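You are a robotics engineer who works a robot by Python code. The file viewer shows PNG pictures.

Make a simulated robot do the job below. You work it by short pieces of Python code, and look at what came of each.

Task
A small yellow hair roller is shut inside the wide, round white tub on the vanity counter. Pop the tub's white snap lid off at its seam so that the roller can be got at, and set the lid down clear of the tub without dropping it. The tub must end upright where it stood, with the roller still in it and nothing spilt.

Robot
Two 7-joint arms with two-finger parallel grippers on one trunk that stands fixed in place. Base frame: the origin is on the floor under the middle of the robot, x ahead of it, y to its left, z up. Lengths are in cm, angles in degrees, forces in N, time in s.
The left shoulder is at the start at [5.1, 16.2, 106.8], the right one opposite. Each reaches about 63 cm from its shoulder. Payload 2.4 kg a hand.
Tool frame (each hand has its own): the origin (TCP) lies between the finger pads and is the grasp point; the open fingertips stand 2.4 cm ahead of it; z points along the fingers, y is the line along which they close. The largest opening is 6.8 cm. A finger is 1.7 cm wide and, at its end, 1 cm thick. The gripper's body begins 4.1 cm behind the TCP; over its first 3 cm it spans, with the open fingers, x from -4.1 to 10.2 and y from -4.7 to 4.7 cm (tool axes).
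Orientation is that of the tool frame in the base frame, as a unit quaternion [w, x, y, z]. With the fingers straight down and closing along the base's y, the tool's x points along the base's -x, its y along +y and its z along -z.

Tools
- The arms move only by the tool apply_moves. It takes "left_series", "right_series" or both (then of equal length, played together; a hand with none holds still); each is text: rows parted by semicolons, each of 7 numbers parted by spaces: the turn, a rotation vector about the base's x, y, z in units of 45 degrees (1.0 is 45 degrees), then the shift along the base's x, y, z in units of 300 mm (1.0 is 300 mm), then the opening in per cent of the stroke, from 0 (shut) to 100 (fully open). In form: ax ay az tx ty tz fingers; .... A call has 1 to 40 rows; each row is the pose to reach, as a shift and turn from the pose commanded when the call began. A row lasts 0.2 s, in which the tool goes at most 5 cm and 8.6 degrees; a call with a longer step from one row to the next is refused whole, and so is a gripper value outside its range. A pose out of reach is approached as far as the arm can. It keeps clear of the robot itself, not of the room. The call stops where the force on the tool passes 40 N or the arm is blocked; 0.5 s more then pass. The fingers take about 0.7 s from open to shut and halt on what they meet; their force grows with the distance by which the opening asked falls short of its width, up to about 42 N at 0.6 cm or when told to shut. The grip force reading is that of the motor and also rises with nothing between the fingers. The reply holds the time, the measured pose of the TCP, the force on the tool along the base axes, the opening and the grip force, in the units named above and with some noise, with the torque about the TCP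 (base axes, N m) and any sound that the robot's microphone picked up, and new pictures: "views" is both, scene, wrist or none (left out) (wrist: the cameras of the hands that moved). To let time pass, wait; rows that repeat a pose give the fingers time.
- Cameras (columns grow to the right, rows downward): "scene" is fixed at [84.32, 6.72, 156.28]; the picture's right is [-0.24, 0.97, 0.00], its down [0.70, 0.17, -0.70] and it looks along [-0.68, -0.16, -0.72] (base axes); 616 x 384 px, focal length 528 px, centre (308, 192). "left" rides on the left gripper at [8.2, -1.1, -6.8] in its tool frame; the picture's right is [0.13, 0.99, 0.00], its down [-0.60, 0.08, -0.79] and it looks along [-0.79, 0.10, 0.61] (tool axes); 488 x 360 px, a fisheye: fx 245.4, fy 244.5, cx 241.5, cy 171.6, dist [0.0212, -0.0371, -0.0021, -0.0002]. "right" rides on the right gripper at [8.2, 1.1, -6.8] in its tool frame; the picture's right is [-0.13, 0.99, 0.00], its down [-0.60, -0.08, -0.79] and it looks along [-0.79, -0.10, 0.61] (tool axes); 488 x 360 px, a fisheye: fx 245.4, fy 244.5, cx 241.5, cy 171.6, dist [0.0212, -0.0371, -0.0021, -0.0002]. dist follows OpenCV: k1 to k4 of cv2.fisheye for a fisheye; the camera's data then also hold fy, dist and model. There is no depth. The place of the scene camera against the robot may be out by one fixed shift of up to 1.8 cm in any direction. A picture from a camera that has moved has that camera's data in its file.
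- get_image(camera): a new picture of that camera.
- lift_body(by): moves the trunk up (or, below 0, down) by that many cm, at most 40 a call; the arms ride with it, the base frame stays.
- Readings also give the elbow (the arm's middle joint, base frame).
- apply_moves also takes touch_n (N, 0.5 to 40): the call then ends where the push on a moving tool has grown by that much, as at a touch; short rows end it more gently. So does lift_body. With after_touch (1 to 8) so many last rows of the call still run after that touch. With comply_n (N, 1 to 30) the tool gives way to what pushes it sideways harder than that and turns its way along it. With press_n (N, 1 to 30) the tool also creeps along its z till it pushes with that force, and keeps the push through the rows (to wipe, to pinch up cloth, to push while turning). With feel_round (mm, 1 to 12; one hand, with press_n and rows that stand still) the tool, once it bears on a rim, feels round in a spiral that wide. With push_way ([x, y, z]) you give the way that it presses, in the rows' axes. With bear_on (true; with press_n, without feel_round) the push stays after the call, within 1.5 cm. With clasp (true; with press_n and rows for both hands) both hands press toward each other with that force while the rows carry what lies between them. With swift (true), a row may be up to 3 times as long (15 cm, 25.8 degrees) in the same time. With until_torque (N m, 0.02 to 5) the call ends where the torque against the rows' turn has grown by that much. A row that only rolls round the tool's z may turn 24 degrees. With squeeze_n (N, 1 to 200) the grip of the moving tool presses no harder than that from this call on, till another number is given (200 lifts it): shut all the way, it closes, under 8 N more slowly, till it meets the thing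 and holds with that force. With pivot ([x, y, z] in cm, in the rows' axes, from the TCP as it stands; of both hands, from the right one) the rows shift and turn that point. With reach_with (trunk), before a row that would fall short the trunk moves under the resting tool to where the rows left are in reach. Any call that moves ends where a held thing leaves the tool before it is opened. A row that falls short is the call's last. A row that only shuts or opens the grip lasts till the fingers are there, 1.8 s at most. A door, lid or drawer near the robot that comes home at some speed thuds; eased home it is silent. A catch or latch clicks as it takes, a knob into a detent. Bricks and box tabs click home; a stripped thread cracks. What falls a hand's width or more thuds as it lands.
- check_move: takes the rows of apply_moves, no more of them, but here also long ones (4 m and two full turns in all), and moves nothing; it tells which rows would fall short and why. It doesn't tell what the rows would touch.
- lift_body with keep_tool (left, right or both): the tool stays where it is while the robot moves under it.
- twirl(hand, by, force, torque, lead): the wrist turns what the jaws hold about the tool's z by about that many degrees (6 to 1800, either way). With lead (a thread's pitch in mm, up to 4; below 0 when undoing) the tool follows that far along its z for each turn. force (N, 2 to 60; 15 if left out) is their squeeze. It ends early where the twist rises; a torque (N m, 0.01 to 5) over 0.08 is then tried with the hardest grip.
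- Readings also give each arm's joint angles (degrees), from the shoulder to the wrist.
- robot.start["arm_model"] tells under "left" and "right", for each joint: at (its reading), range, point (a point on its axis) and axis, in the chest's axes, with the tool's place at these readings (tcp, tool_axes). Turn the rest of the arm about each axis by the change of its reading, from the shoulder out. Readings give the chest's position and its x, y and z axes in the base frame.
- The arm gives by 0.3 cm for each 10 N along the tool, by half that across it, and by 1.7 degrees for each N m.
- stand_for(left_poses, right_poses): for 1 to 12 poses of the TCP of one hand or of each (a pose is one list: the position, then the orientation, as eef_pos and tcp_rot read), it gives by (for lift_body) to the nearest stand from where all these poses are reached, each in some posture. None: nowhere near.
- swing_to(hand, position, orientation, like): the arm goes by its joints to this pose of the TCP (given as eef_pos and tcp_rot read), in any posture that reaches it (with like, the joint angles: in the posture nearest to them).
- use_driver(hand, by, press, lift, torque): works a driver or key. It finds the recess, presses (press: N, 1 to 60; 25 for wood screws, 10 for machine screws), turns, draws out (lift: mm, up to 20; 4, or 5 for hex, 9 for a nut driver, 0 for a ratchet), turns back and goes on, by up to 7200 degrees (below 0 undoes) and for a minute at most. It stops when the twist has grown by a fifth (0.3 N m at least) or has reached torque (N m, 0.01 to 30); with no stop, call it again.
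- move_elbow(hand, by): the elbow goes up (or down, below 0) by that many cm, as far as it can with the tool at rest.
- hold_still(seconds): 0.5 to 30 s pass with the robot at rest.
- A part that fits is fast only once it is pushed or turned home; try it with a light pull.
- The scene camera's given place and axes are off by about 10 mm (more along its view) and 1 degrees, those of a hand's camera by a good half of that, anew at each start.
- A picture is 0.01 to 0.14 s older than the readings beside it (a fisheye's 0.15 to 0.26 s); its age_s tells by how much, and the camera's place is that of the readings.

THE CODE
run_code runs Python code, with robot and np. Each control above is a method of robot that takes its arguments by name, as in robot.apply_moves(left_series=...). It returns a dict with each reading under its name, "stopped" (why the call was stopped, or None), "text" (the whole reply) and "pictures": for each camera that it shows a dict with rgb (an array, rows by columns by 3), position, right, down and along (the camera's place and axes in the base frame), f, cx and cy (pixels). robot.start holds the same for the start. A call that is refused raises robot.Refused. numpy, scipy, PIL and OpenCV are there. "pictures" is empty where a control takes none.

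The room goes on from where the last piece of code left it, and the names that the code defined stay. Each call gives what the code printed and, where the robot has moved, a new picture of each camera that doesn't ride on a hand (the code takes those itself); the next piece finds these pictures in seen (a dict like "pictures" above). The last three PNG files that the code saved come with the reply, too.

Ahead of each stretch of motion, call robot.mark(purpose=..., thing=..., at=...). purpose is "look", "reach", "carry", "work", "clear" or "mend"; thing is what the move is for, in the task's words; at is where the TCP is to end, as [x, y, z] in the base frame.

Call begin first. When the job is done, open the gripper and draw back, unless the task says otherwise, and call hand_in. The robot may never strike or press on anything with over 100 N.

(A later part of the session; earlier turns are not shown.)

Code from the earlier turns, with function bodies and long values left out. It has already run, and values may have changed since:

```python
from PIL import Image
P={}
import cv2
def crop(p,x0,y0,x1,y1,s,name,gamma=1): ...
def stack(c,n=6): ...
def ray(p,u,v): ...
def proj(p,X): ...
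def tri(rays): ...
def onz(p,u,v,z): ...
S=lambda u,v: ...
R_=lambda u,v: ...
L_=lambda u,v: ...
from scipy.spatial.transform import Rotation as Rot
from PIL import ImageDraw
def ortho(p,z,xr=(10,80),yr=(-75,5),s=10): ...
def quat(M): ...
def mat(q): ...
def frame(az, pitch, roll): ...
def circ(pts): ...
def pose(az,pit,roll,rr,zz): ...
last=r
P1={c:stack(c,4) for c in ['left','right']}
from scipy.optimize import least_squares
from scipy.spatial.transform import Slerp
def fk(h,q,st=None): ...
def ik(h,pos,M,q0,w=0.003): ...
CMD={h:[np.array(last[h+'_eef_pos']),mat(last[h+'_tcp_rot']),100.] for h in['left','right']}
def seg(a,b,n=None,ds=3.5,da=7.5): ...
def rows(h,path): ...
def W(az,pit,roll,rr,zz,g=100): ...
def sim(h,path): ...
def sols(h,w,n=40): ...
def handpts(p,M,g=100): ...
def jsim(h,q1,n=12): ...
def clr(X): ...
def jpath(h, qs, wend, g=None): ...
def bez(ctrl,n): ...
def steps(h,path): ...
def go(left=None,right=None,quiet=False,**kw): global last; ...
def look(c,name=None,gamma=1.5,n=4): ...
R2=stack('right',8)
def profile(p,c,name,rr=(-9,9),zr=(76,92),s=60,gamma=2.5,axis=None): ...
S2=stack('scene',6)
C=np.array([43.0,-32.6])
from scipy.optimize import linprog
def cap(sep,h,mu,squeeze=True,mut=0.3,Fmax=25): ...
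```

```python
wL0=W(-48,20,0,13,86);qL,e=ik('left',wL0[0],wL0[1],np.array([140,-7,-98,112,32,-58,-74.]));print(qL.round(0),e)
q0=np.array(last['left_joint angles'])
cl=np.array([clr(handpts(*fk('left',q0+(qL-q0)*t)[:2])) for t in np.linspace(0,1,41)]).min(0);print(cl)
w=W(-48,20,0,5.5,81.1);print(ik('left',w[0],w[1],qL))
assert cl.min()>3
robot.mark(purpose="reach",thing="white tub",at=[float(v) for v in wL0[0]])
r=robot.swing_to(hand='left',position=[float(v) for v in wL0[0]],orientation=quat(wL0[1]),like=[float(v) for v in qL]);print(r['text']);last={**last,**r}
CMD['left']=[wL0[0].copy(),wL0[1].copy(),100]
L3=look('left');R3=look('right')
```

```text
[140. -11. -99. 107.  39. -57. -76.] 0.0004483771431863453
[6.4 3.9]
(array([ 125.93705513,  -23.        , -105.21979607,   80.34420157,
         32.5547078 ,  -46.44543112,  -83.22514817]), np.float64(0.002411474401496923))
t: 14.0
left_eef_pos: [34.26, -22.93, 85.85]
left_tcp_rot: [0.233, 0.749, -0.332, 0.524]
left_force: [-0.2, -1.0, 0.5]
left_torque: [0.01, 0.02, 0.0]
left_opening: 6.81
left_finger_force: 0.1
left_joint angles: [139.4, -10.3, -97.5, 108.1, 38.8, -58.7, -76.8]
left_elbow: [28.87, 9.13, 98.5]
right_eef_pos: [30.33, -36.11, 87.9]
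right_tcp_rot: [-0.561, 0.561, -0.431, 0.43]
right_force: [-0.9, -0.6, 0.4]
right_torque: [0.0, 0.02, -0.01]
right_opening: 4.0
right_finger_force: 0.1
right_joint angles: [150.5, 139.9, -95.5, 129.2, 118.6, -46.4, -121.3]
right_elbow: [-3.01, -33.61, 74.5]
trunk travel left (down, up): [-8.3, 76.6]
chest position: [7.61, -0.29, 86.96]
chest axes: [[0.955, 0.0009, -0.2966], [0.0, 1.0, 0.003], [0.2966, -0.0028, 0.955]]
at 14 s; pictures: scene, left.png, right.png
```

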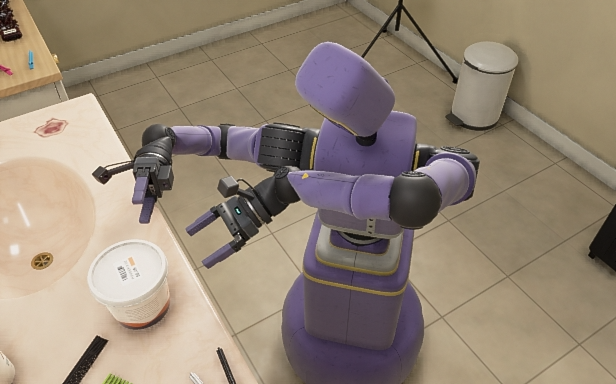

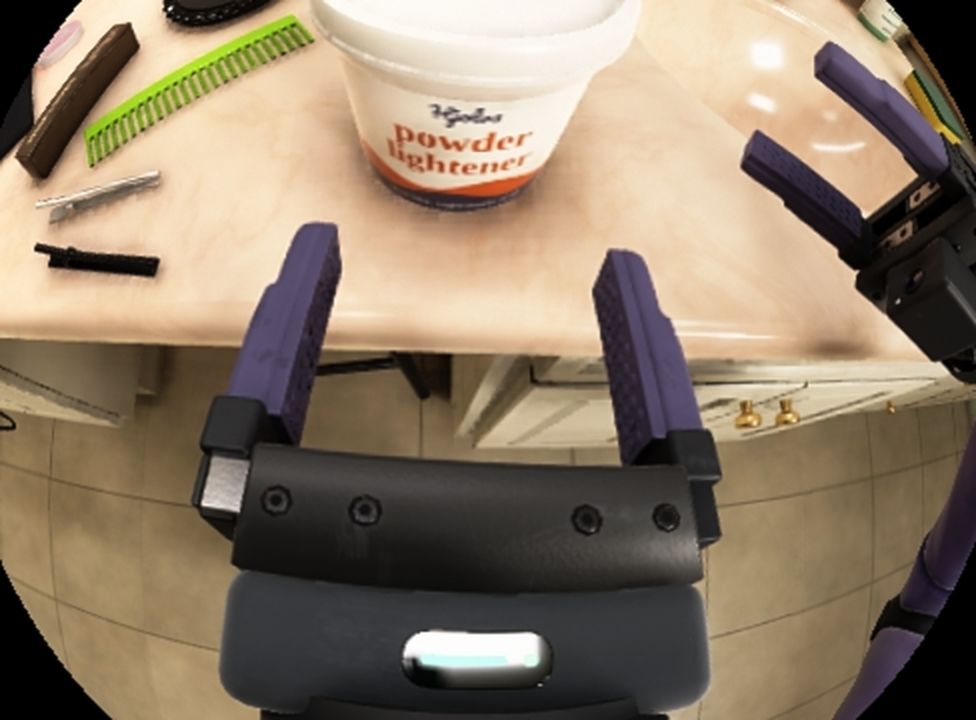

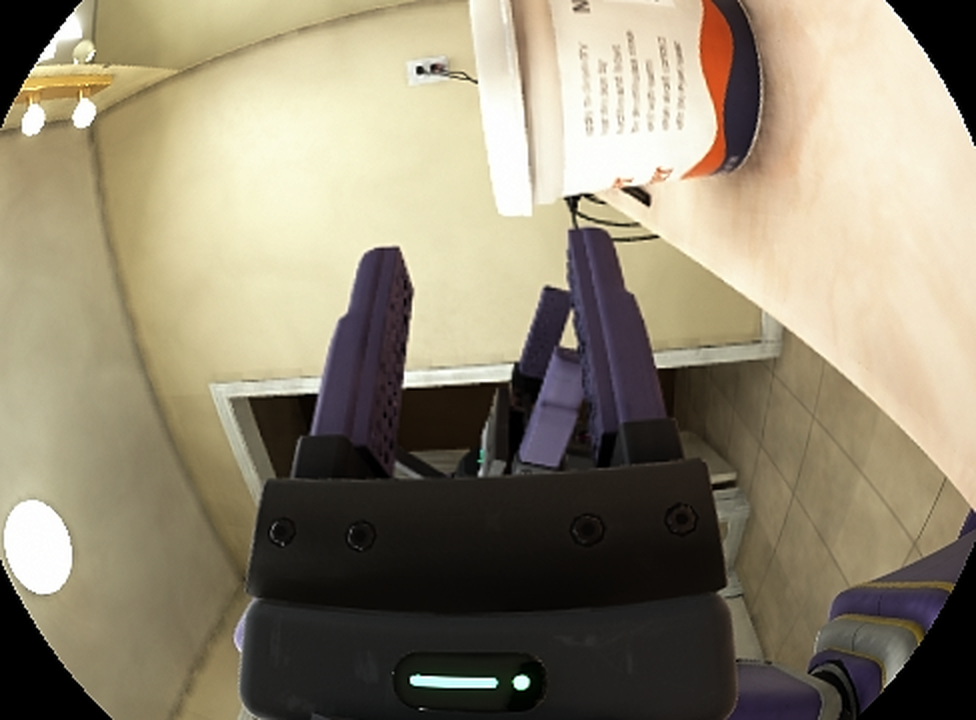

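```python
PROF=[(4.5,78),(5.2,85),(5.5,85.3),(5.97,86.5),(5.85,87.9)]
def overlay(p,name,box,s,c=None,prof=None,gamma=1.8,tips=True):
    c=C if c is None else c
    crop(p,*box,s,name,gamma);im=Image.open(name);d=ImageDraw.Draw(im)
    T=lambda X:(proj(p,X)+.5-np.array(box[:2]))*s
    t=np.radians(np.arange(0,360,4))
    for r_,z in (PROF if prof is None else prof):
        for u,v in T(np.c_[c[0]+r_*np.cos(t),c[1]+r_*np.sin(t),np.full(len(t),z)]):d.ellipse([u-1,v-1,u+1,v+1],fill=(0,160,255))
    if tips:
      for h in('left','right'):
        o=last[h+'_opening']/2
        X=np.array([[x,y,2.4] for x in(-.85,.85) for y in(-o,o)])@mat(last[h+'_tcp_rot']).T+last[h+'_eef_pos']
        for u,v in T(X):d.ellipse([u-2,v-2,u+2,v+2],fill=(0,255,0))
    im.save(name)
overlay(L3,'a.png',(130,0,440,170),4)
overlay(R3,'b.png',(160,0,400,200),5)
S3=stack('scene');overlay(S3,'c.png',(70,160,270,340),5)
```

```text
at 14 s; pictures: a.png, b.png, c.png
```

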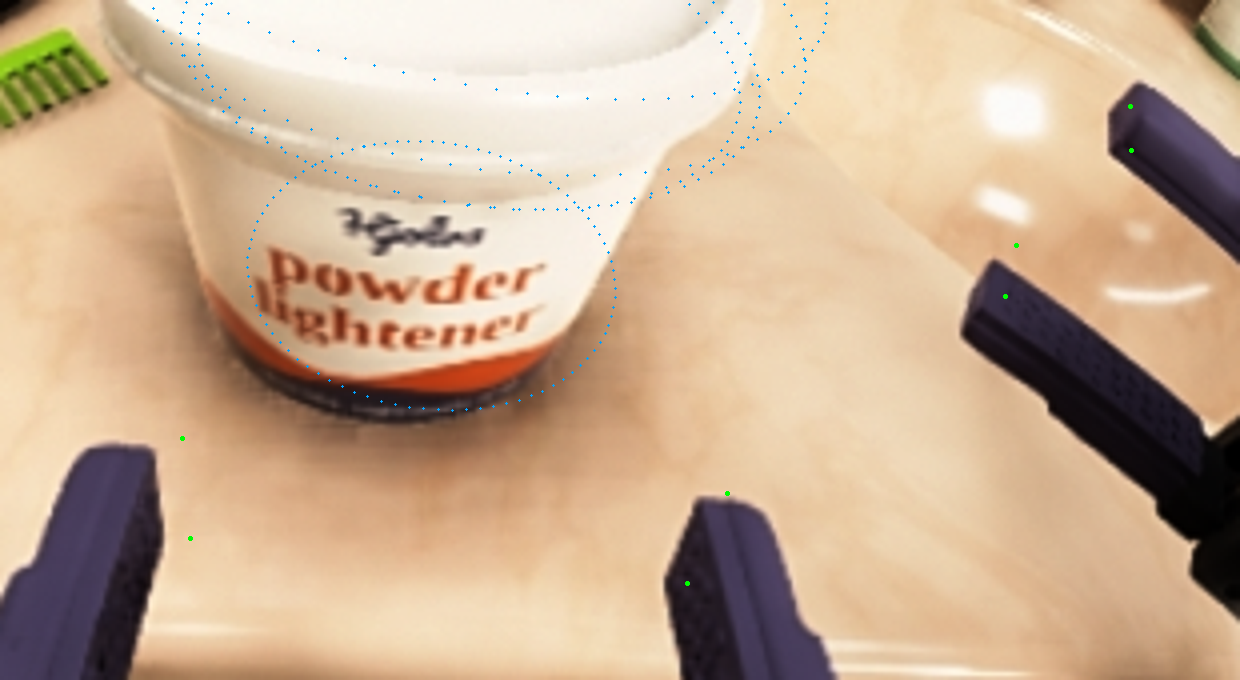

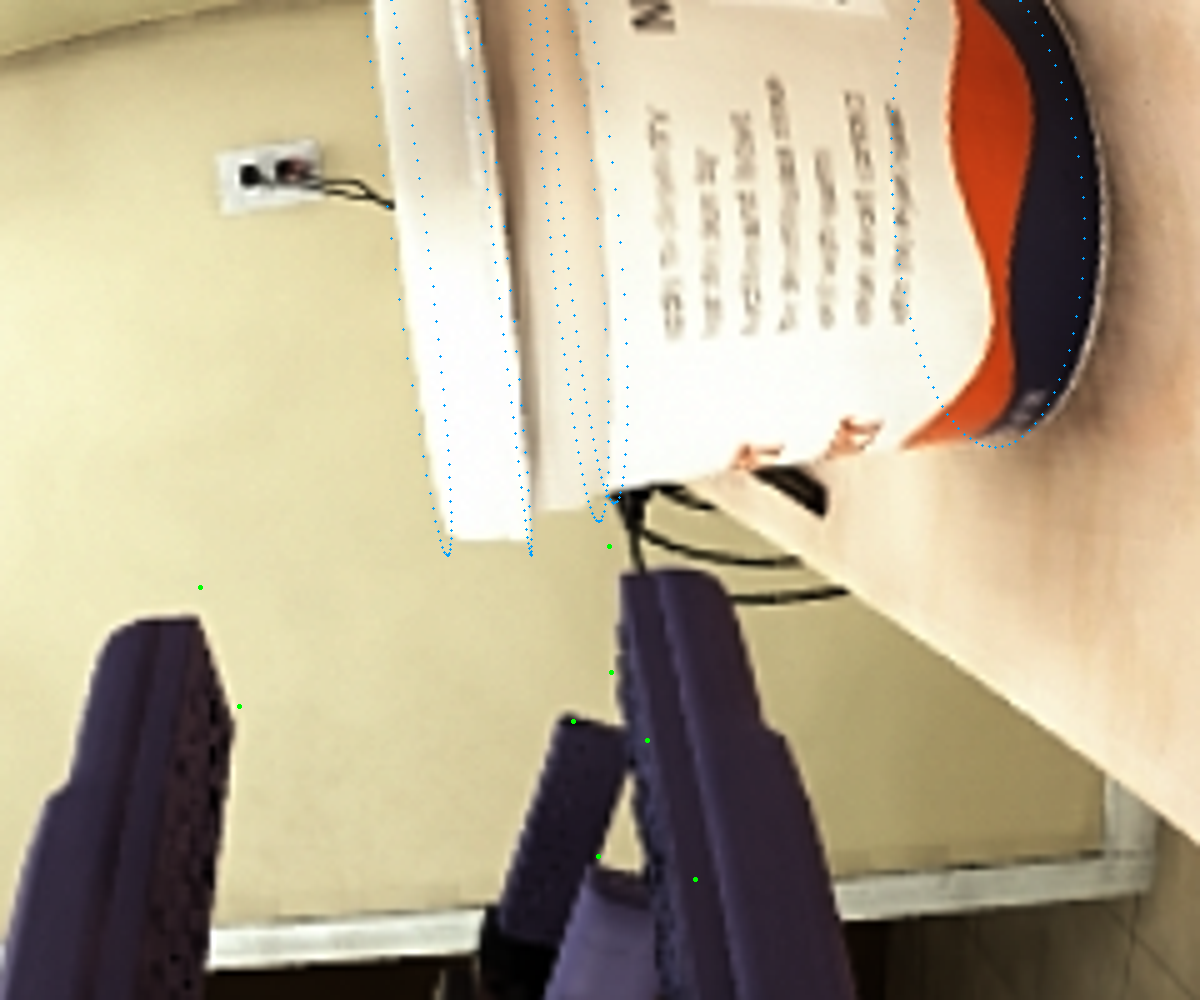

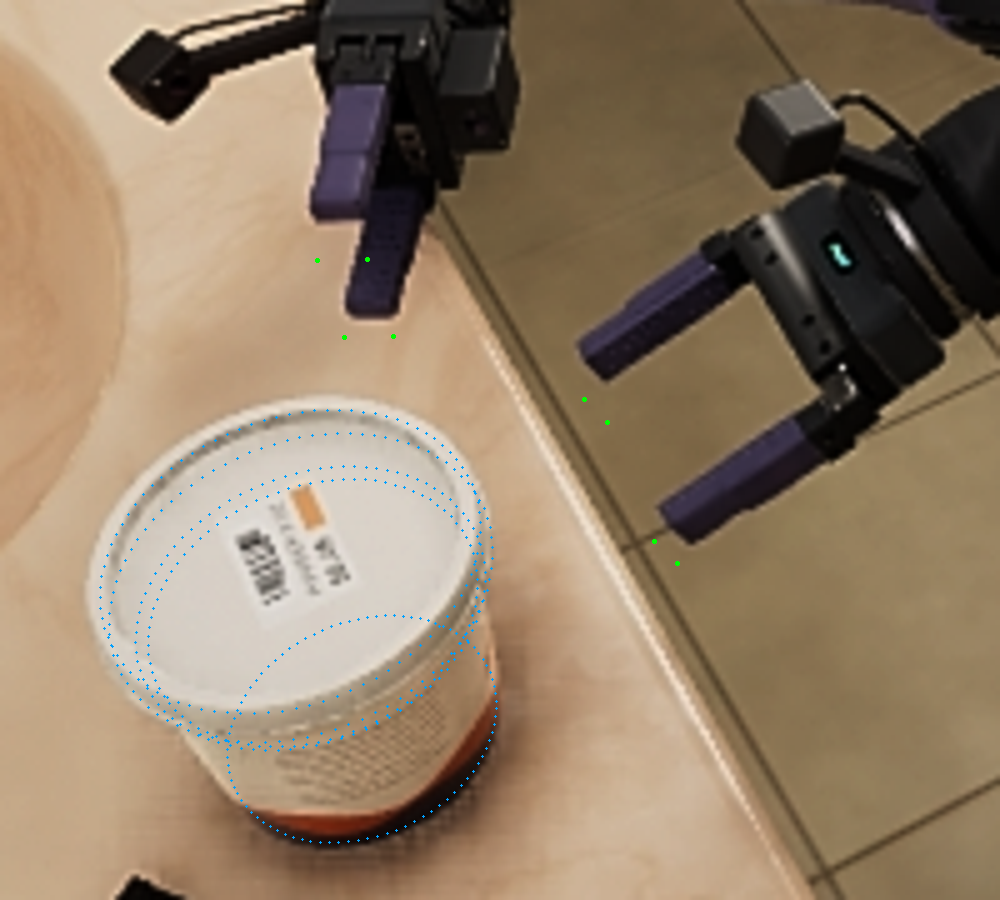

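```python
def cor(p,d):
    B=np.c_[p['right'],p['down'],p['along']];q=dict(p);q['position']=p['position']+B@d[:3]
    B=B@Rot.from_rotvec(np.radians(d[3:6])).as_matrix();q['right'],q['down'],q['along']=B.T;return q
def cp(x0,y0,s):return lambda u,v:np.array([x0+u/s-.5,y0+v/s-.5])
l3=cp(130,0,4);r3=cp(160,0,5);s3=cp(70,160,5);f2=cp(0,0,2)
def tip(h,sy,x=0,st=None):
    st=st or last;return mat(st[h+'_tcp_rot'])@np.array([x,sy*st[h+'_opening']/2,2.4])+st[h+'_eef_pos']
V={'L3':(L3,0),'R3':(R3,1),'S':(S3,2),'L0':(P['left'],0),'R0':(P['right'],1),'L1':(P1['left'],0),'R1':(P1['right'],1)}
known=[('L3',l3(158,494),tip('left',-1)),('L3',l3(681,540),tip('left',1)),('L3',l3(984,283),tip('right',1)),('L3',l3(1110,132),tip('right',-1)),
('R3',r3(216,668),tip('right',-1)),('R3',r3(621,629),tip('right',1)),('R3',r3(566,714),tip('left',-1,.8)),('R3',r3(592,866),tip('left',1,.8)),
('S',s3(338,220),tip('right',-1)),('S',s3(372,298),tip('right',1)),('S',s3(593,369),tip('left',1)),('S',s3(669,517),tip('left',-1))]
lms=[[('S',(219,348.5)),('R0',(290,123.5)),('L0',L_(436,408)),('L3',f2(158,267))],
[('S',(192,374)),('L0',L_(418,545)),('R0',(277,142)),('L3',f2(159,177))],
[('S',(109,374.5)),('L0',L_(210,630)),('L3',f2(314,41))],
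[('S',S(493,291)),('R0',R_(338,511))],[('S',S(417,385)),('R0',R_(343,588))],[('S',(41.7,260.7)),('R0',(84.8,63.7))]]
cont=[('L3',0,[l3(*a) for a in[(237,362),(290,400),(350,418),(400,423),(470,413),(525,390),(552,360)]]),
('R3',0,[r3(*a) for a in[(1058,0),(1090,70),(1110,200),(1100,320),(1070,395),(1035,425),(1000,436)]]),
('S',0,[S(*a) for a in[(420,810),(470,830),(540,838),(620,825),(700,785),(760,725),(790,670)]]),
('R0',0,[R_(*a) for a in[(250,175),(310,130),(400,112),(480,125),(550,175),(575,210)]]),
('R1',0,[f2(*a) for a in[(350,398),(380,395),(415,402),(442,418)]]),
('L0',0,[L_(*a) for a in[(80,225),(130,260),(165,320),(175,380)]]),
('R3',1,[r3(*a) for a in[(476,0),(499,140),(515,280),(527,420),(531,541)]]),
('L3',1,[l3(*a) for a in[(103,35),(150,97),(250,142),(400,172),(550,175),(680,140),(738,90)]]),
('R3',2,[r3(*a) for a in[(375,0),(393,205),(420,400),(450,539)]]),
('S',2,[S(*a) for a in[(142,420),(202,272),(352,154),(520,114),(680,160)]]),
('R0',2,[R_(*a) for a in[(200,695),(280,735),(380,748),(480,735),(580,695),(635,610)]])]
tt=np.radians(np.arange(0,360,1.))
def cdist(p,c,r_,z,pts):
    uv=proj(p,np.c_[c[0]+r_*np.cos(tt),c[1]+r_*np.sin(tt),np.full(len(tt),z)]);out=[]
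    for q in pts:
        i=np.argmin(((uv-q)**2).sum(1));t=uv[(i+1)%360]-uv[i-1];t/=np.linalg.norm(t);e=q-uv[i];out.append(t[0]*e[1]-t[1]*e[0])
    return out
def res(x,sep=False):
    cams={k:cor(p,x[6*i:6*i+6]) for k,(p,i) in V.items()}
    a=[x[:18]/np.array(([.3]*3+[.5]*3)*2+[.8]*3+[.8]*3)]
    a.append(np.concatenate([proj(cams[k],X)[0]-uv for k,uv,X in known])/.8)
    b=[]
    for j,l in enumerate(lms):
        X,_=tri([ray(cams[k],*uv) for k,uv in l]);b+=[proj(cams[k],X)[0]-uv for k,uv in l]
    a.append(np.concatenate(b))
    for k,i,pts in cont:a.append(np.array(cdist(cams[k],x[18:20],x[20+2*i],x[21+2*i],np.array(pts)))/.8)
    return a if sep else np.concatenate(a)
x0=np.r_[np.zeros(18),43.3,-32.3,4.5,78,5.97,86.5,5.85,87.9]
sol=least_squares(res,x0,loss='soft_l1');X=sol.x
print(X[:18].reshape(3,6).round(2),X[18:].round(2))
for a in res(X,True):print(a.round(1))
```

```text
[[ 0.36  0.11 -0.39  0.42 -0.31  0.13]
 [ 0.06 -0.18 -0.17 -0.15  0.09 -0.14]
 [-0.2   0.06  0.43 -0.89  0.11  0.28]] [ 43.9  -32.45   4.68  77.07   6.18  86.34   5.9   87.75]
[ 1.2  0.4 -1.3  0.8 -0.6  0.3  0.2 -0.6 -0.6 -0.3  0.2 -0.3 -0.3  0.1
  0.5 -1.1  0.1  0.3]
[ 4.7  0.9 -0.7  0.8  1.  -2.7 -2.2 -0.6 -0.1 -0.6 -5.   0.3  1.   3.5
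  0.6 -0.3  0.5  0.6 -1.2  0.3  0.7  0.8 -0.5 -0.7]
[ 0.2  0.2 -0.7 -0.2 -0.2 -0.2 -1.6  0.2 -0.4 -0.2 -0.1  0.5 -0.  -0.9
 -0.6 -0.1  0.1  0.2 -0.2  0.2  0.   0.3  0.2  0.  -0.2  0.1  0.  -0.
 -0.   0.   0.1  0.  -0.1  0.1]
[ 0.7  0.1 -0.7 -0.7 -0.5  0.8  0.2]
[ 1.2  0.7 -0.1  0.  -0.3 -1.5  1. ]
[ 0.3 -0.1 -0.1  0.1  0.2 -0.1 -0.2]
[-0.4 -0.3 -0.1  0.2 -0.5 -0.7]
[ 0.2  0.9  0.9 -0.3]
[-0.8 -1.  -0.3  0.1]
[-1.1  0.1  0.2  0.1  0.4]
[-0.7  0.8  0.2  0.   0.5 -0.5 -0.4]
[ 0.6 -0.6 -0.6 -1.9]
[ 0.1 -0.5 -0.2 -0.  -0.5]
[-0.8  0.2 -0.1 -0.6  0.2 -0.4]
at 14 s; pictures: none, as the robot has not moved
```

```python
ST3=dict(last)
kn=[('L3',l3(158,494),'left',-1,0),('L3',l3(681,540),'left',1,0),('L3',l3(984,283),'right',1,0),('L3',l3(1110,132),'right',-1,0),
('R3',r3(216,668),'right',-1,0),('R3',r3(621,629),'right',1,0),('R3',r3(566,714),'left',-1,.8),('R3',r3(592,866),'left',1,.8),
('S',s3(338,220),'right',-1,0),('S',s3(372,298),'right',1,0),('S',s3(593,369),'left',1,0),('S',s3(669,517),'left',-1,0)]
def res2(x,sep=False):
    global known
    known=[(k,uv,mat(ST3[h+'_tcp_rot'])@np.array([xx,sy*(ST3[h+'_opening']/2+x[26]),2.4+x[27]])+ST3[h+'_eef_pos']) for k,uv,h,sy,xx in kn]
    a=res(x[:26],True)+[x[26:28]/np.array([.2,.1])]
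    return a if sep else np.concatenate(a)
sol=least_squares(res2,np.r_[X,0.1,0],loss='soft_l1');X2=sol.x
sd=np.sqrt(np.diag(np.linalg.inv(sol.jac.T@sol.jac)))
print(X2[:18].reshape(3,6).round(2),X2[18:].round(2),sd[18:].round(2))
for a in res2(X2,True)[:3]:print(a.round(1))
CI={'left':0,'right':1,'scene':2}
def cc(p,c):return cor(p,X2[6*CI[c]:6*CI[c]+6])
C=X2[18:20].copy();C0=C.copy()
profile(cc(R3,'right'),C,'a.png',rr=(-9,5),zr=(74,90))
ortho(cc(L3,'left'),X2[21],xr=(20,70),yr=(-60,-5),s=16).save('b.png')
ortho(cc(P['scene'],'scene'),X2[21],xr=(10,65),yr=(-65,-5),s=14).save('c.png')
```

```text
[[ 0.42  0.14 -0.45  0.45 -0.32  0.09]
 [-0.01 -0.11 -0.23 -0.07  0.15 -0.13]
 [-0.15  0.05  0.28 -0.87  0.12  0.36]] [ 4.387e+01 -3.248e+01  4.690e+00  7.711e+01  6.190e+00  8.639e+01
  5.890e+00  8.781e+01  1.200e-01 -6.000e-02] [0.07 0.06 0.07 0.08 0.06 0.05 0.08 0.06 0.03 0.07]
[ 1.4  0.5 -1.5  0.9 -0.6  0.2 -0.  -0.4 -0.8 -0.1  0.3 -0.3 -0.2  0.1
  0.3 -1.1  0.1  0.4]
[ 0.7  1.5  0.5  1.8 -0.4 -0.8 -1.6 -1.3 -1.3 -0.4 -0.6  0.1  1.2  3.3
  1.1  0.6  0.3  0.2 -1.   1.   0.6  0.3  0.1 -0.1]
[ 0.2  0.1 -0.7 -0.2 -0.1 -0.2 -1.5  0.1 -0.3 -0.2  0.   0.5 -0.  -0.8
 -0.5 -0.2  0.1  0.2 -0.2  0.2  0.1  0.3  0.1  0.  -0.1  0.1 -0.  -0.
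  0.   0.   0.2  0.1 -0.1  0.1]
at 14 s; pictures: a.png, b.png, c.png
```

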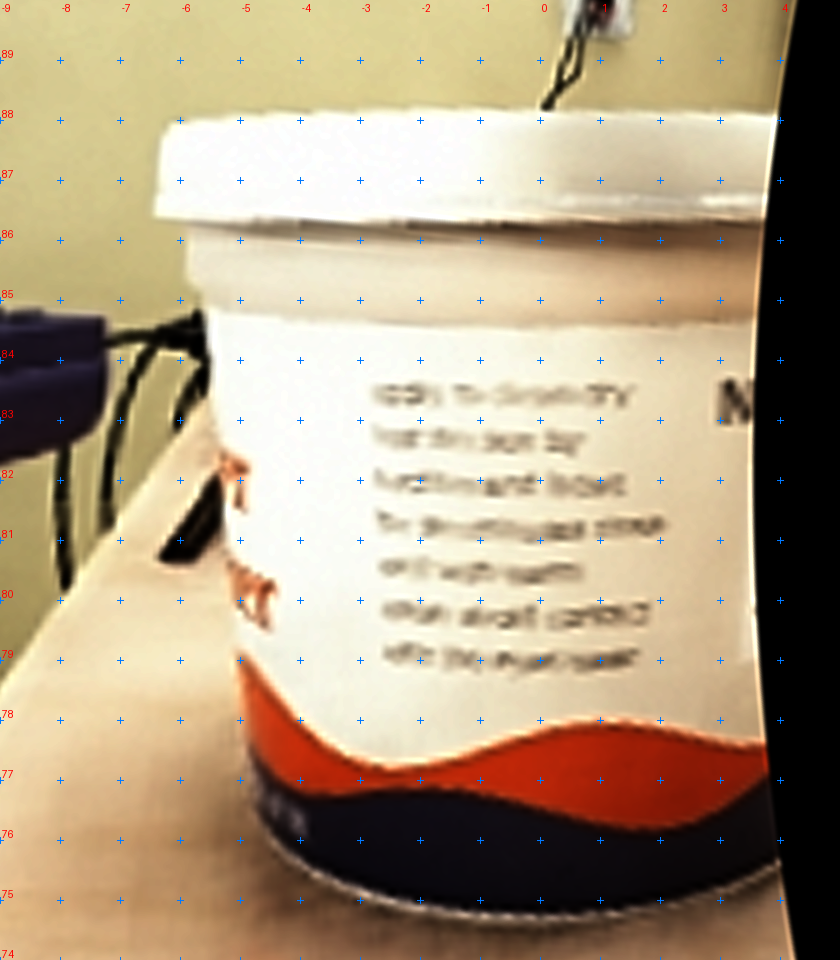

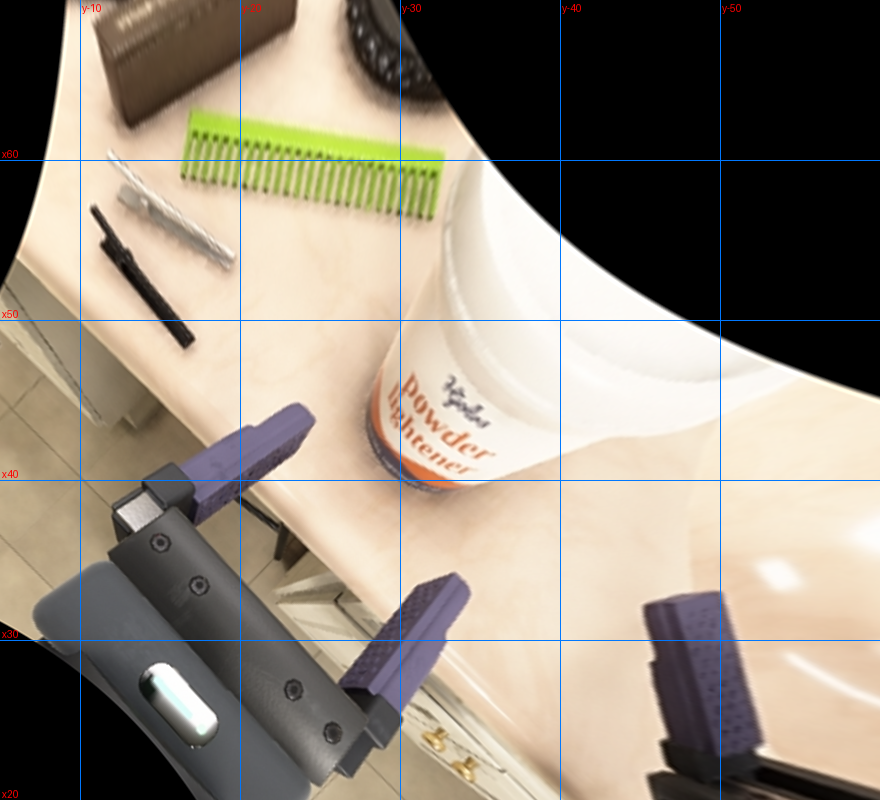

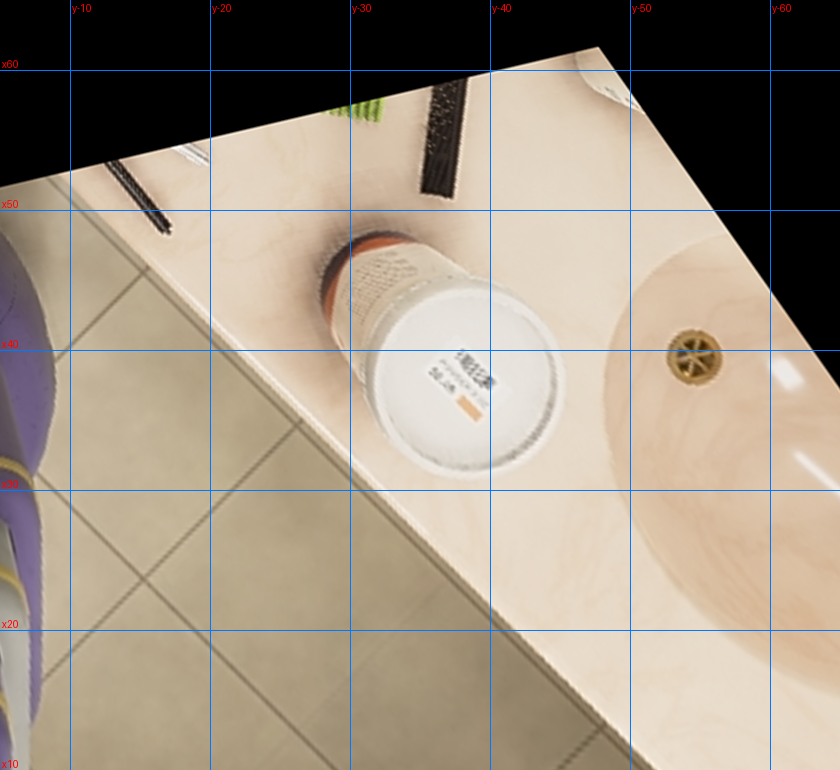

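```python
def ease(a,b,n):
    sl=Slerp([0,1],Rot.from_matrix([a[1],b[1]]));out=[]
    for k in range(1,n+1):
        t=(1-np.cos(np.pi*k/n))/2;out.append([a[0]+(b[0]-a[0])*t,sl(min(t,1)).as_matrix(),a[2]+(b[2]-a[2])*t])
    return out
AZL=-50;AZR=6
wL1=W(AZL,20,0,6.2,80.5);wR2=W(AZR,0,90,9.4,87.2,36)
pL=ease(CMD['left'],wL1,12);pR=ease(CMD['right'],wR2,12)
print(robot.check_move(left_series=rows('left',pL),right_series=rows('right',pR))['text'])
print(ik('left',wL1[0],wL1[1],np.array(last['left_joint angles'])))
for w in[wR2,W(AZR,0,90,8.1,87.15),W(AZR,8,90,8.1,89.1),W(AZR,10,90,8.1,92)]:print(ik('right',w[0],w[1],np.array(last['right_joint angles'])))
pL2=pL+seg(wL1,W(AZL,20,0,5.4,80.5),3)+[W(AZL,20,0,5.4,80.5)]*3;w=W(AZR,0,90,7.8,87.15,20);pR2=pR+seg(wR2,w,3)+seg(w,W(AZR,8,90,8.4,89.1,20),3)
print(robot.check_move(left_series=rows('left',pL2),right_series=rows('right',pR2))['text'])
```

```text
every row is in reach
(array([ 126.65562764,  -20.11325343, -107.28403671,   83.09981434,
         30.22916976,  -43.21529293,  -80.79842783]), np.float64(0.0015618566722481568))
(array([ 160.01378797,  136.00435175, -110.56327885,  139.98556612,
         77.86060888,  -39.66232251,  -88.51324618]), np.float64(0.004860932599966549))
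(array([ 164.15192822,  134.09098922, -115.13042617,  138.68738898,
         73.61541937,  -40.45791254,  -86.25988607]), np.float64(0.005261929454923425))
(array([ 153.82735219,  123.42385034, -102.08278593,  136.93853132,
         77.94654875,  -46.31020079,  -77.27588505]), np.float64(0.0046419500537746294))
(array([150.23984288, 116.79906037, -92.69638731, 133.89240644,
        82.45894389, -51.29329299, -73.96617034]), np.float64(0.0040308465999961286))
every row is in reach
at 14 s; pictures: scene
```

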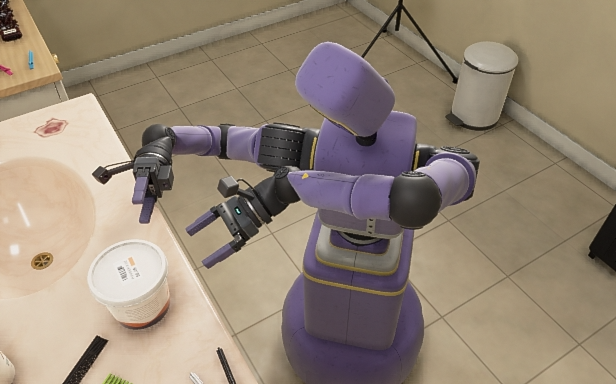

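```python
robot.mark(purpose="reach",thing="white tub and its snap lid",at=[float(v) for v in wL1[0]])
r=go(left=pL,right=pR)
L4=look('left');R4=look('right');S4=stack('scene');crop(S4,70,160,270,340,5,'c.png',1.5)
```

```text
t: 16.6
left_eef_pos: [39.94, -27.64, 80.55]
left_tcp_rot: [0.24, 0.745, -0.346, 0.518]
left_force: [-1.3, -0.1, -0.5]
left_torque: [0.0, -0.01, -0.01]
left_opening: 6.81
left_finger_force: 0.1
left_joint angles: [127.2, -20.2, -106.9, 83.8, 30.8, -44.1, -80.9]
left_elbow: [29.7, 5.57, 93.18]
right_eef_pos: [34.39, -33.55, 87.21]
right_tcp_rot: [-0.525, 0.527, -0.473, 0.472]
right_force: [-0.5, 0.2, -0.4]
right_torque: [0.02, 0.01, 0.0]
right_opening: 2.61
right_finger_force: 0.1
right_joint angles: [139.5, 133.2, -101.2, 140.6, 79.9, -25.2, -84.7]
right_elbow: [-3.03, -35.52, 78.28]
left joints allow a turn about the tool's z of: [10.0, -310.0]
right joints allow a turn about the tool's z of: [260.0, -260.0]
trunk travel left (down, up): [-8.3, 76.6]
chest position: [7.65, -0.31, 86.95]
chest axes: [[0.9549, 0.0009, -0.297], [0.0, 1.0, 0.0032], [0.297, -0.0031, 0.9549]]
at 17 s; pictures: scene, left.png, right.png, c.png
```

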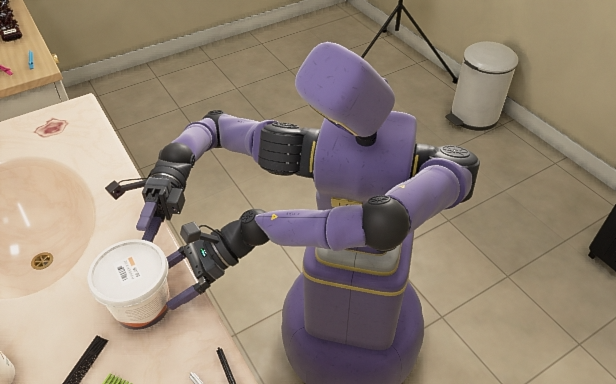

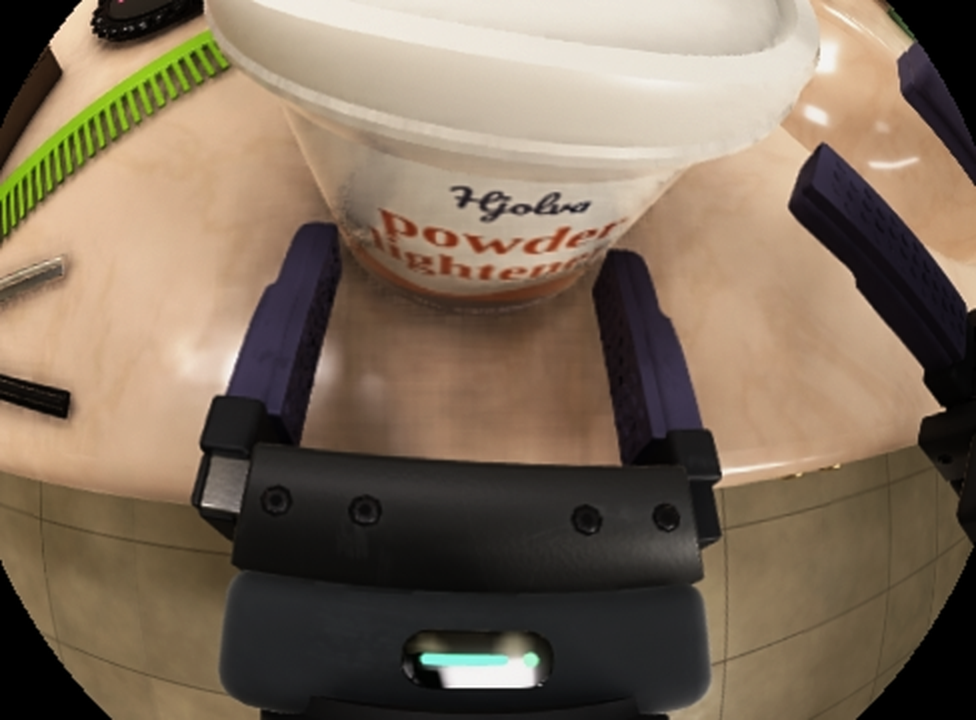

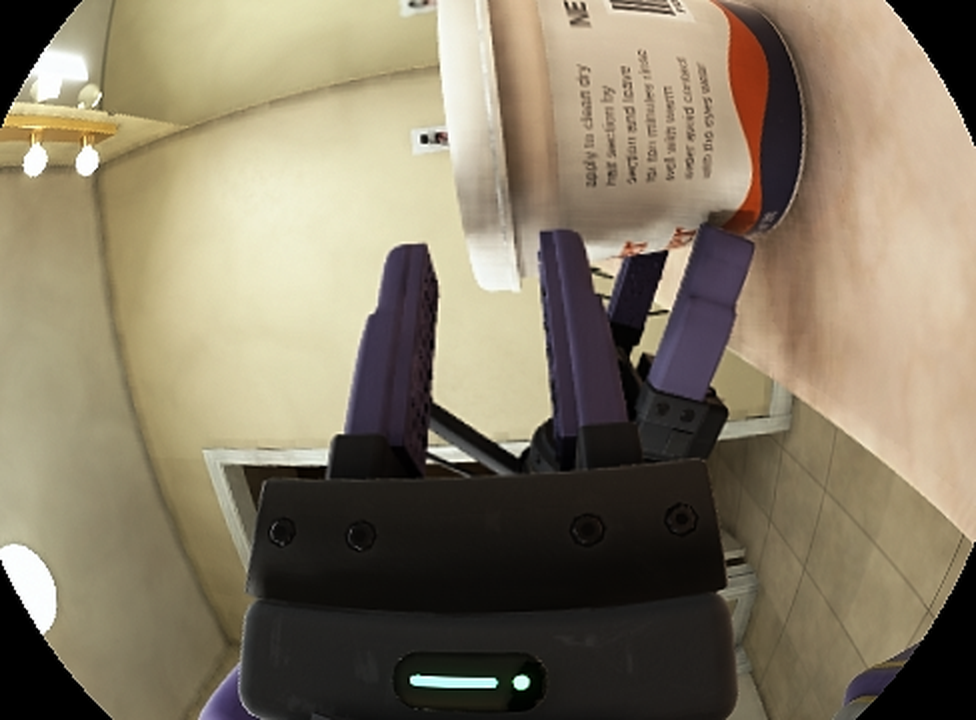

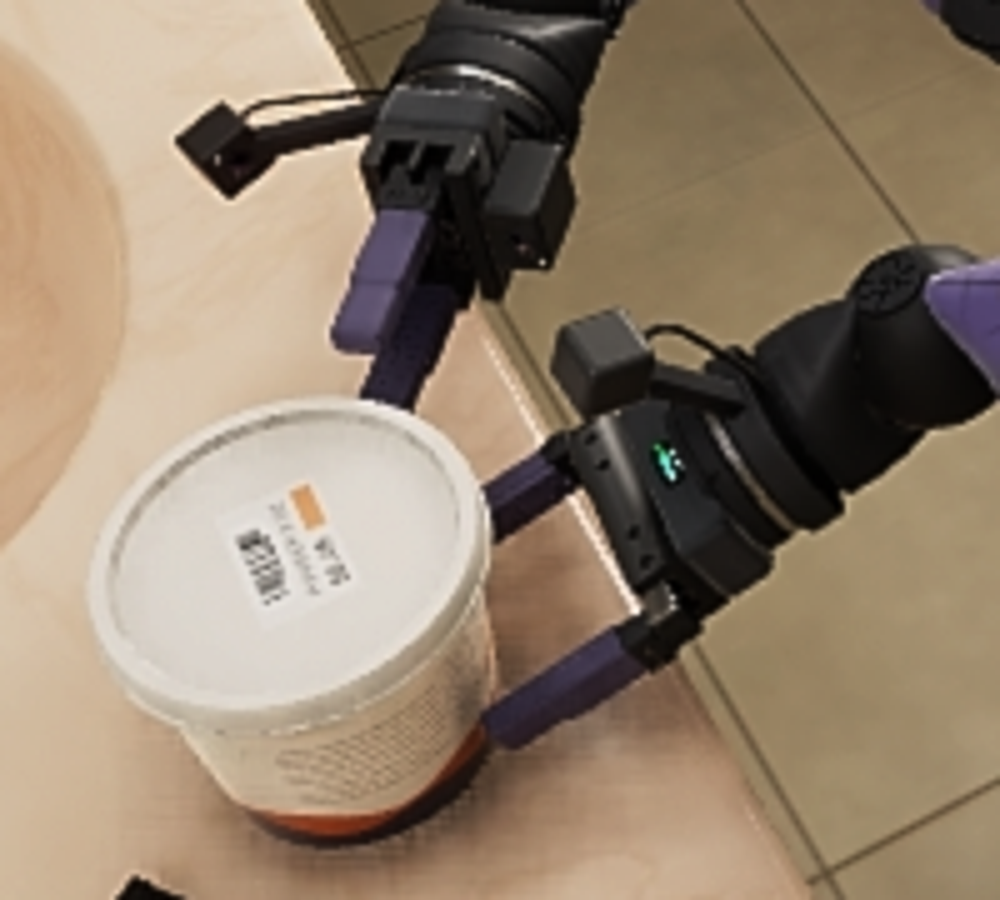

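```python
def track(p,ref=None,boxes=((112,254,143,288),(113,305,150,333))):
    ref=ref or P['scene'];out=[]
    for x0,y0,x1,y1 in boxes:
        g=lambda a:cv2.cvtColor(a['rgb'],cv2.COLOR_RGB2GRAY).astype(np.float32)
        Wm=np.array([[1,0,x0],[0,1,y0]],np.float32)
        try:
            c_,Wm=cv2.findTransformECC(g(ref)[y0:y1,x0:x1],g(p),Wm,cv2.MOTION_TRANSLATION,(3,100,1e-5),None,3)
            d=Wm[:,2]-[x0,y0];z=87.5 if y0<280 else 78;u,v=(x0+x1)/2,(y0+y1)/2
            out.append((d.round(2),(onz(ref,u+d[0],v+d[1],z)-onz(ref,u,v,z))[:2].round(2),round(c_,2)))
        except cv2.error:out.append(None)
    return out
print(track(S4))
PROF=[(4.69,77.11),(5.0,80.4),(5.4,84.8),(5.7,85.4),(6.19,86.39),(5.89,87.81)]
overlay(cc(L4,'left'),'a.png',(90,0,488,180),3,gamma=1)
overlay(cc(R4,'right'),'b.png',(180,0,420,200),5,gamma=1)
profile(cc(R4,'right'),C,'c.png',rr=(-9,-2),zr=(83,90),s=120,gamma=1.3)
```

```text
[(array([-0.01, -0.01]), array([-0., -0.]), 0.99), (array([-0.03, -0.03]), array([-0.  , -0.01]), 1.0)]
at 17 s; pictures: a.png, b.png, c.png
```

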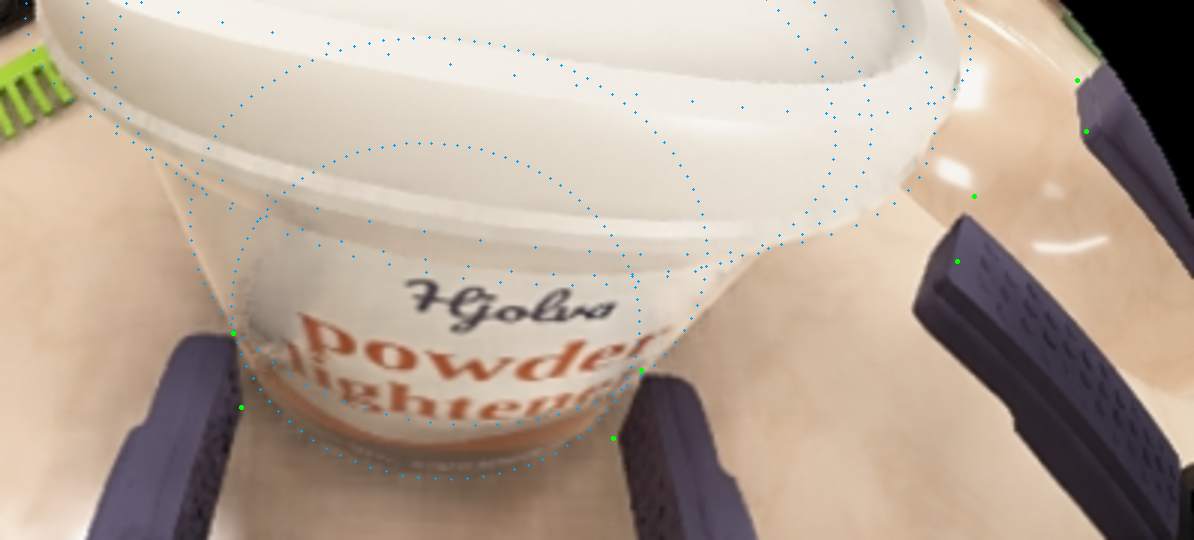

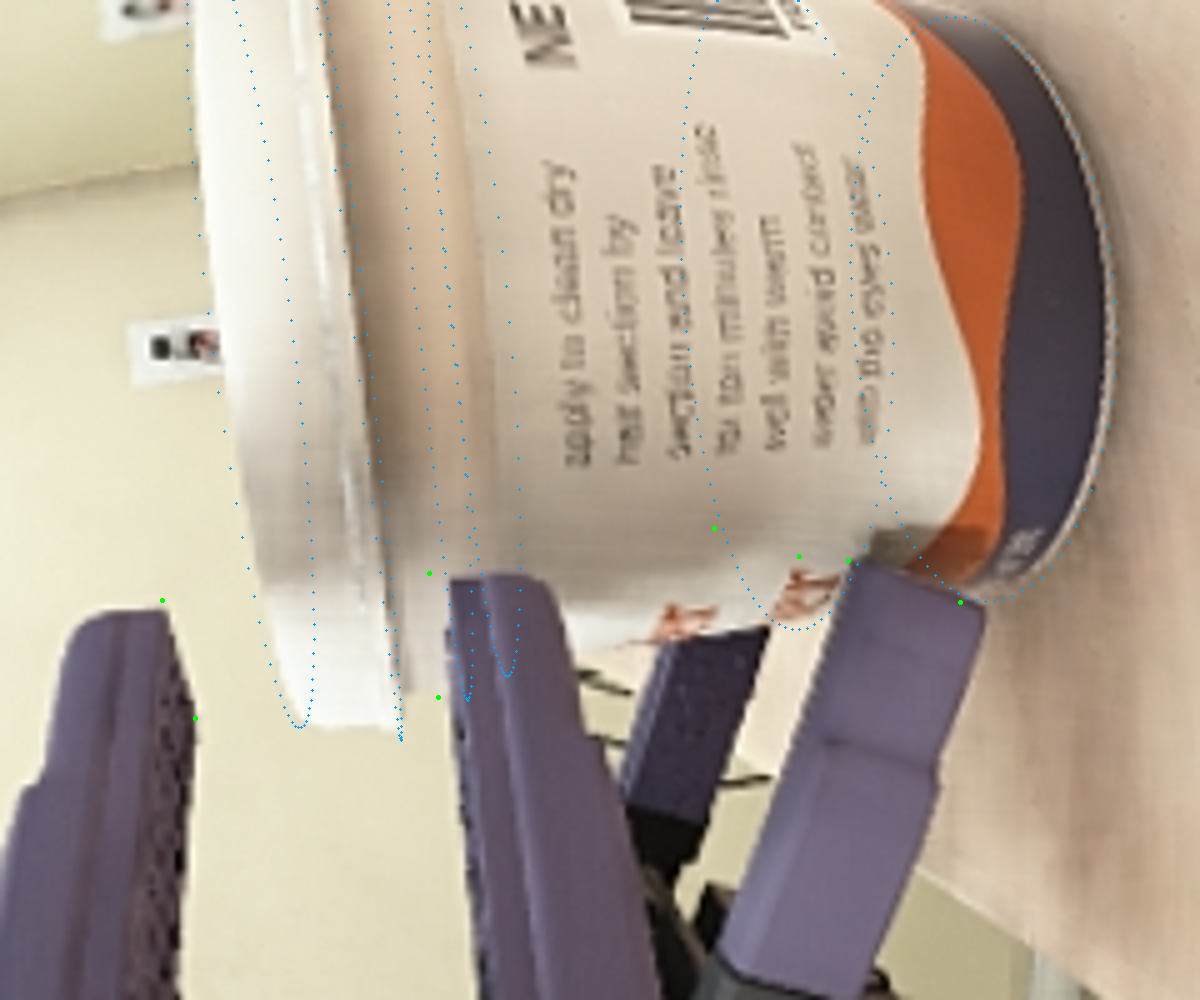

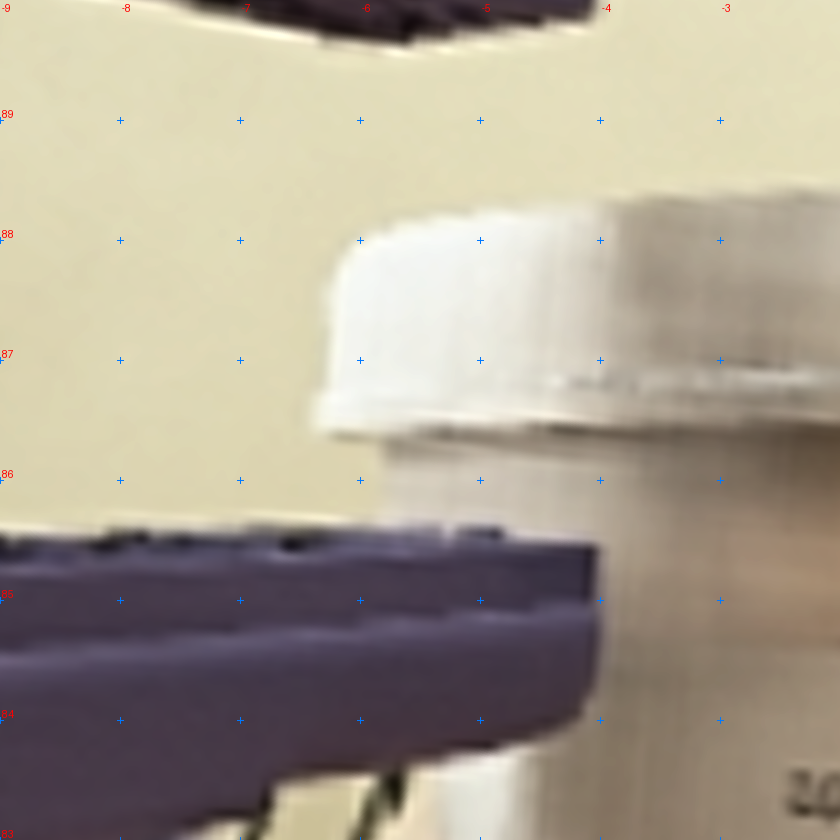

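```python
wL2=W(AZL,20,0,5.75,80.25)
robot.mark(purpose="reach",thing="white tub",at=[float(v) for v in wL2[0]])
G=lambda w,g:[w[0],w[1],g]
r=go(left=ease(CMD['left'],wL2,3)+[G(wL2,100),G(wL2,89),G(wL2,89)])
print(track(stack('scene',3)))
L5=look('left',gamma=1);R5=look('right',gamma=1)
```

```text
t: 18.2
left_eef_pos: [40.22, -28.04, 80.2]
left_tcp_rot: [0.244, 0.742, -0.344, 0.521]
left_force: [0.3, -0.6, -0.3]
left_mean force: [-0.11, 0.36, 0.13]
left_torque: [-0.01, -0.02, -0.01]
left_opening: 6.1
left_finger_force: 0.1
left_joint angles: [126.3, -21.0, -107.2, 82.1, 30.0, -43.4, -80.8]
left_elbow: [29.61, 5.14, 93.01]
right_eef_pos: [34.39, -33.54, 87.21]
right_tcp_rot: [-0.525, 0.527, -0.473, 0.472]
right_force: [-0.5, 0.2, 0.1]
right_mean force: [0.02, -0.09, 0.15]
right_torque: [-0.03, 0.0, -0.01]
right_opening: 2.61
right_finger_force: 0.2
right_joint angles: [139.5, 133.2, -101.2, 140.6, 80.0, -25.1, -84.8]
right_elbow: [-3.03, -35.52, 78.28]
left joints allow a turn about the tool's z of: [10.0, -310.0]
trunk travel left (down, up): [-8.3, 76.6]
chest position: [7.65, -0.3, 86.95]
chest axes: [[0.9549, 0.001, -0.297], [0.0, 1.0, 0.0032], [0.297, -0.003, 0.9549]]
[(array([-3.11,  1.65]), array([ 0.41, -0.33]), 0.99), (array([-2.76,  1.84]), array([ 0.43, -0.29]), 0.99)]
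at 18 s; pictures: scene, left.png, right.png
```

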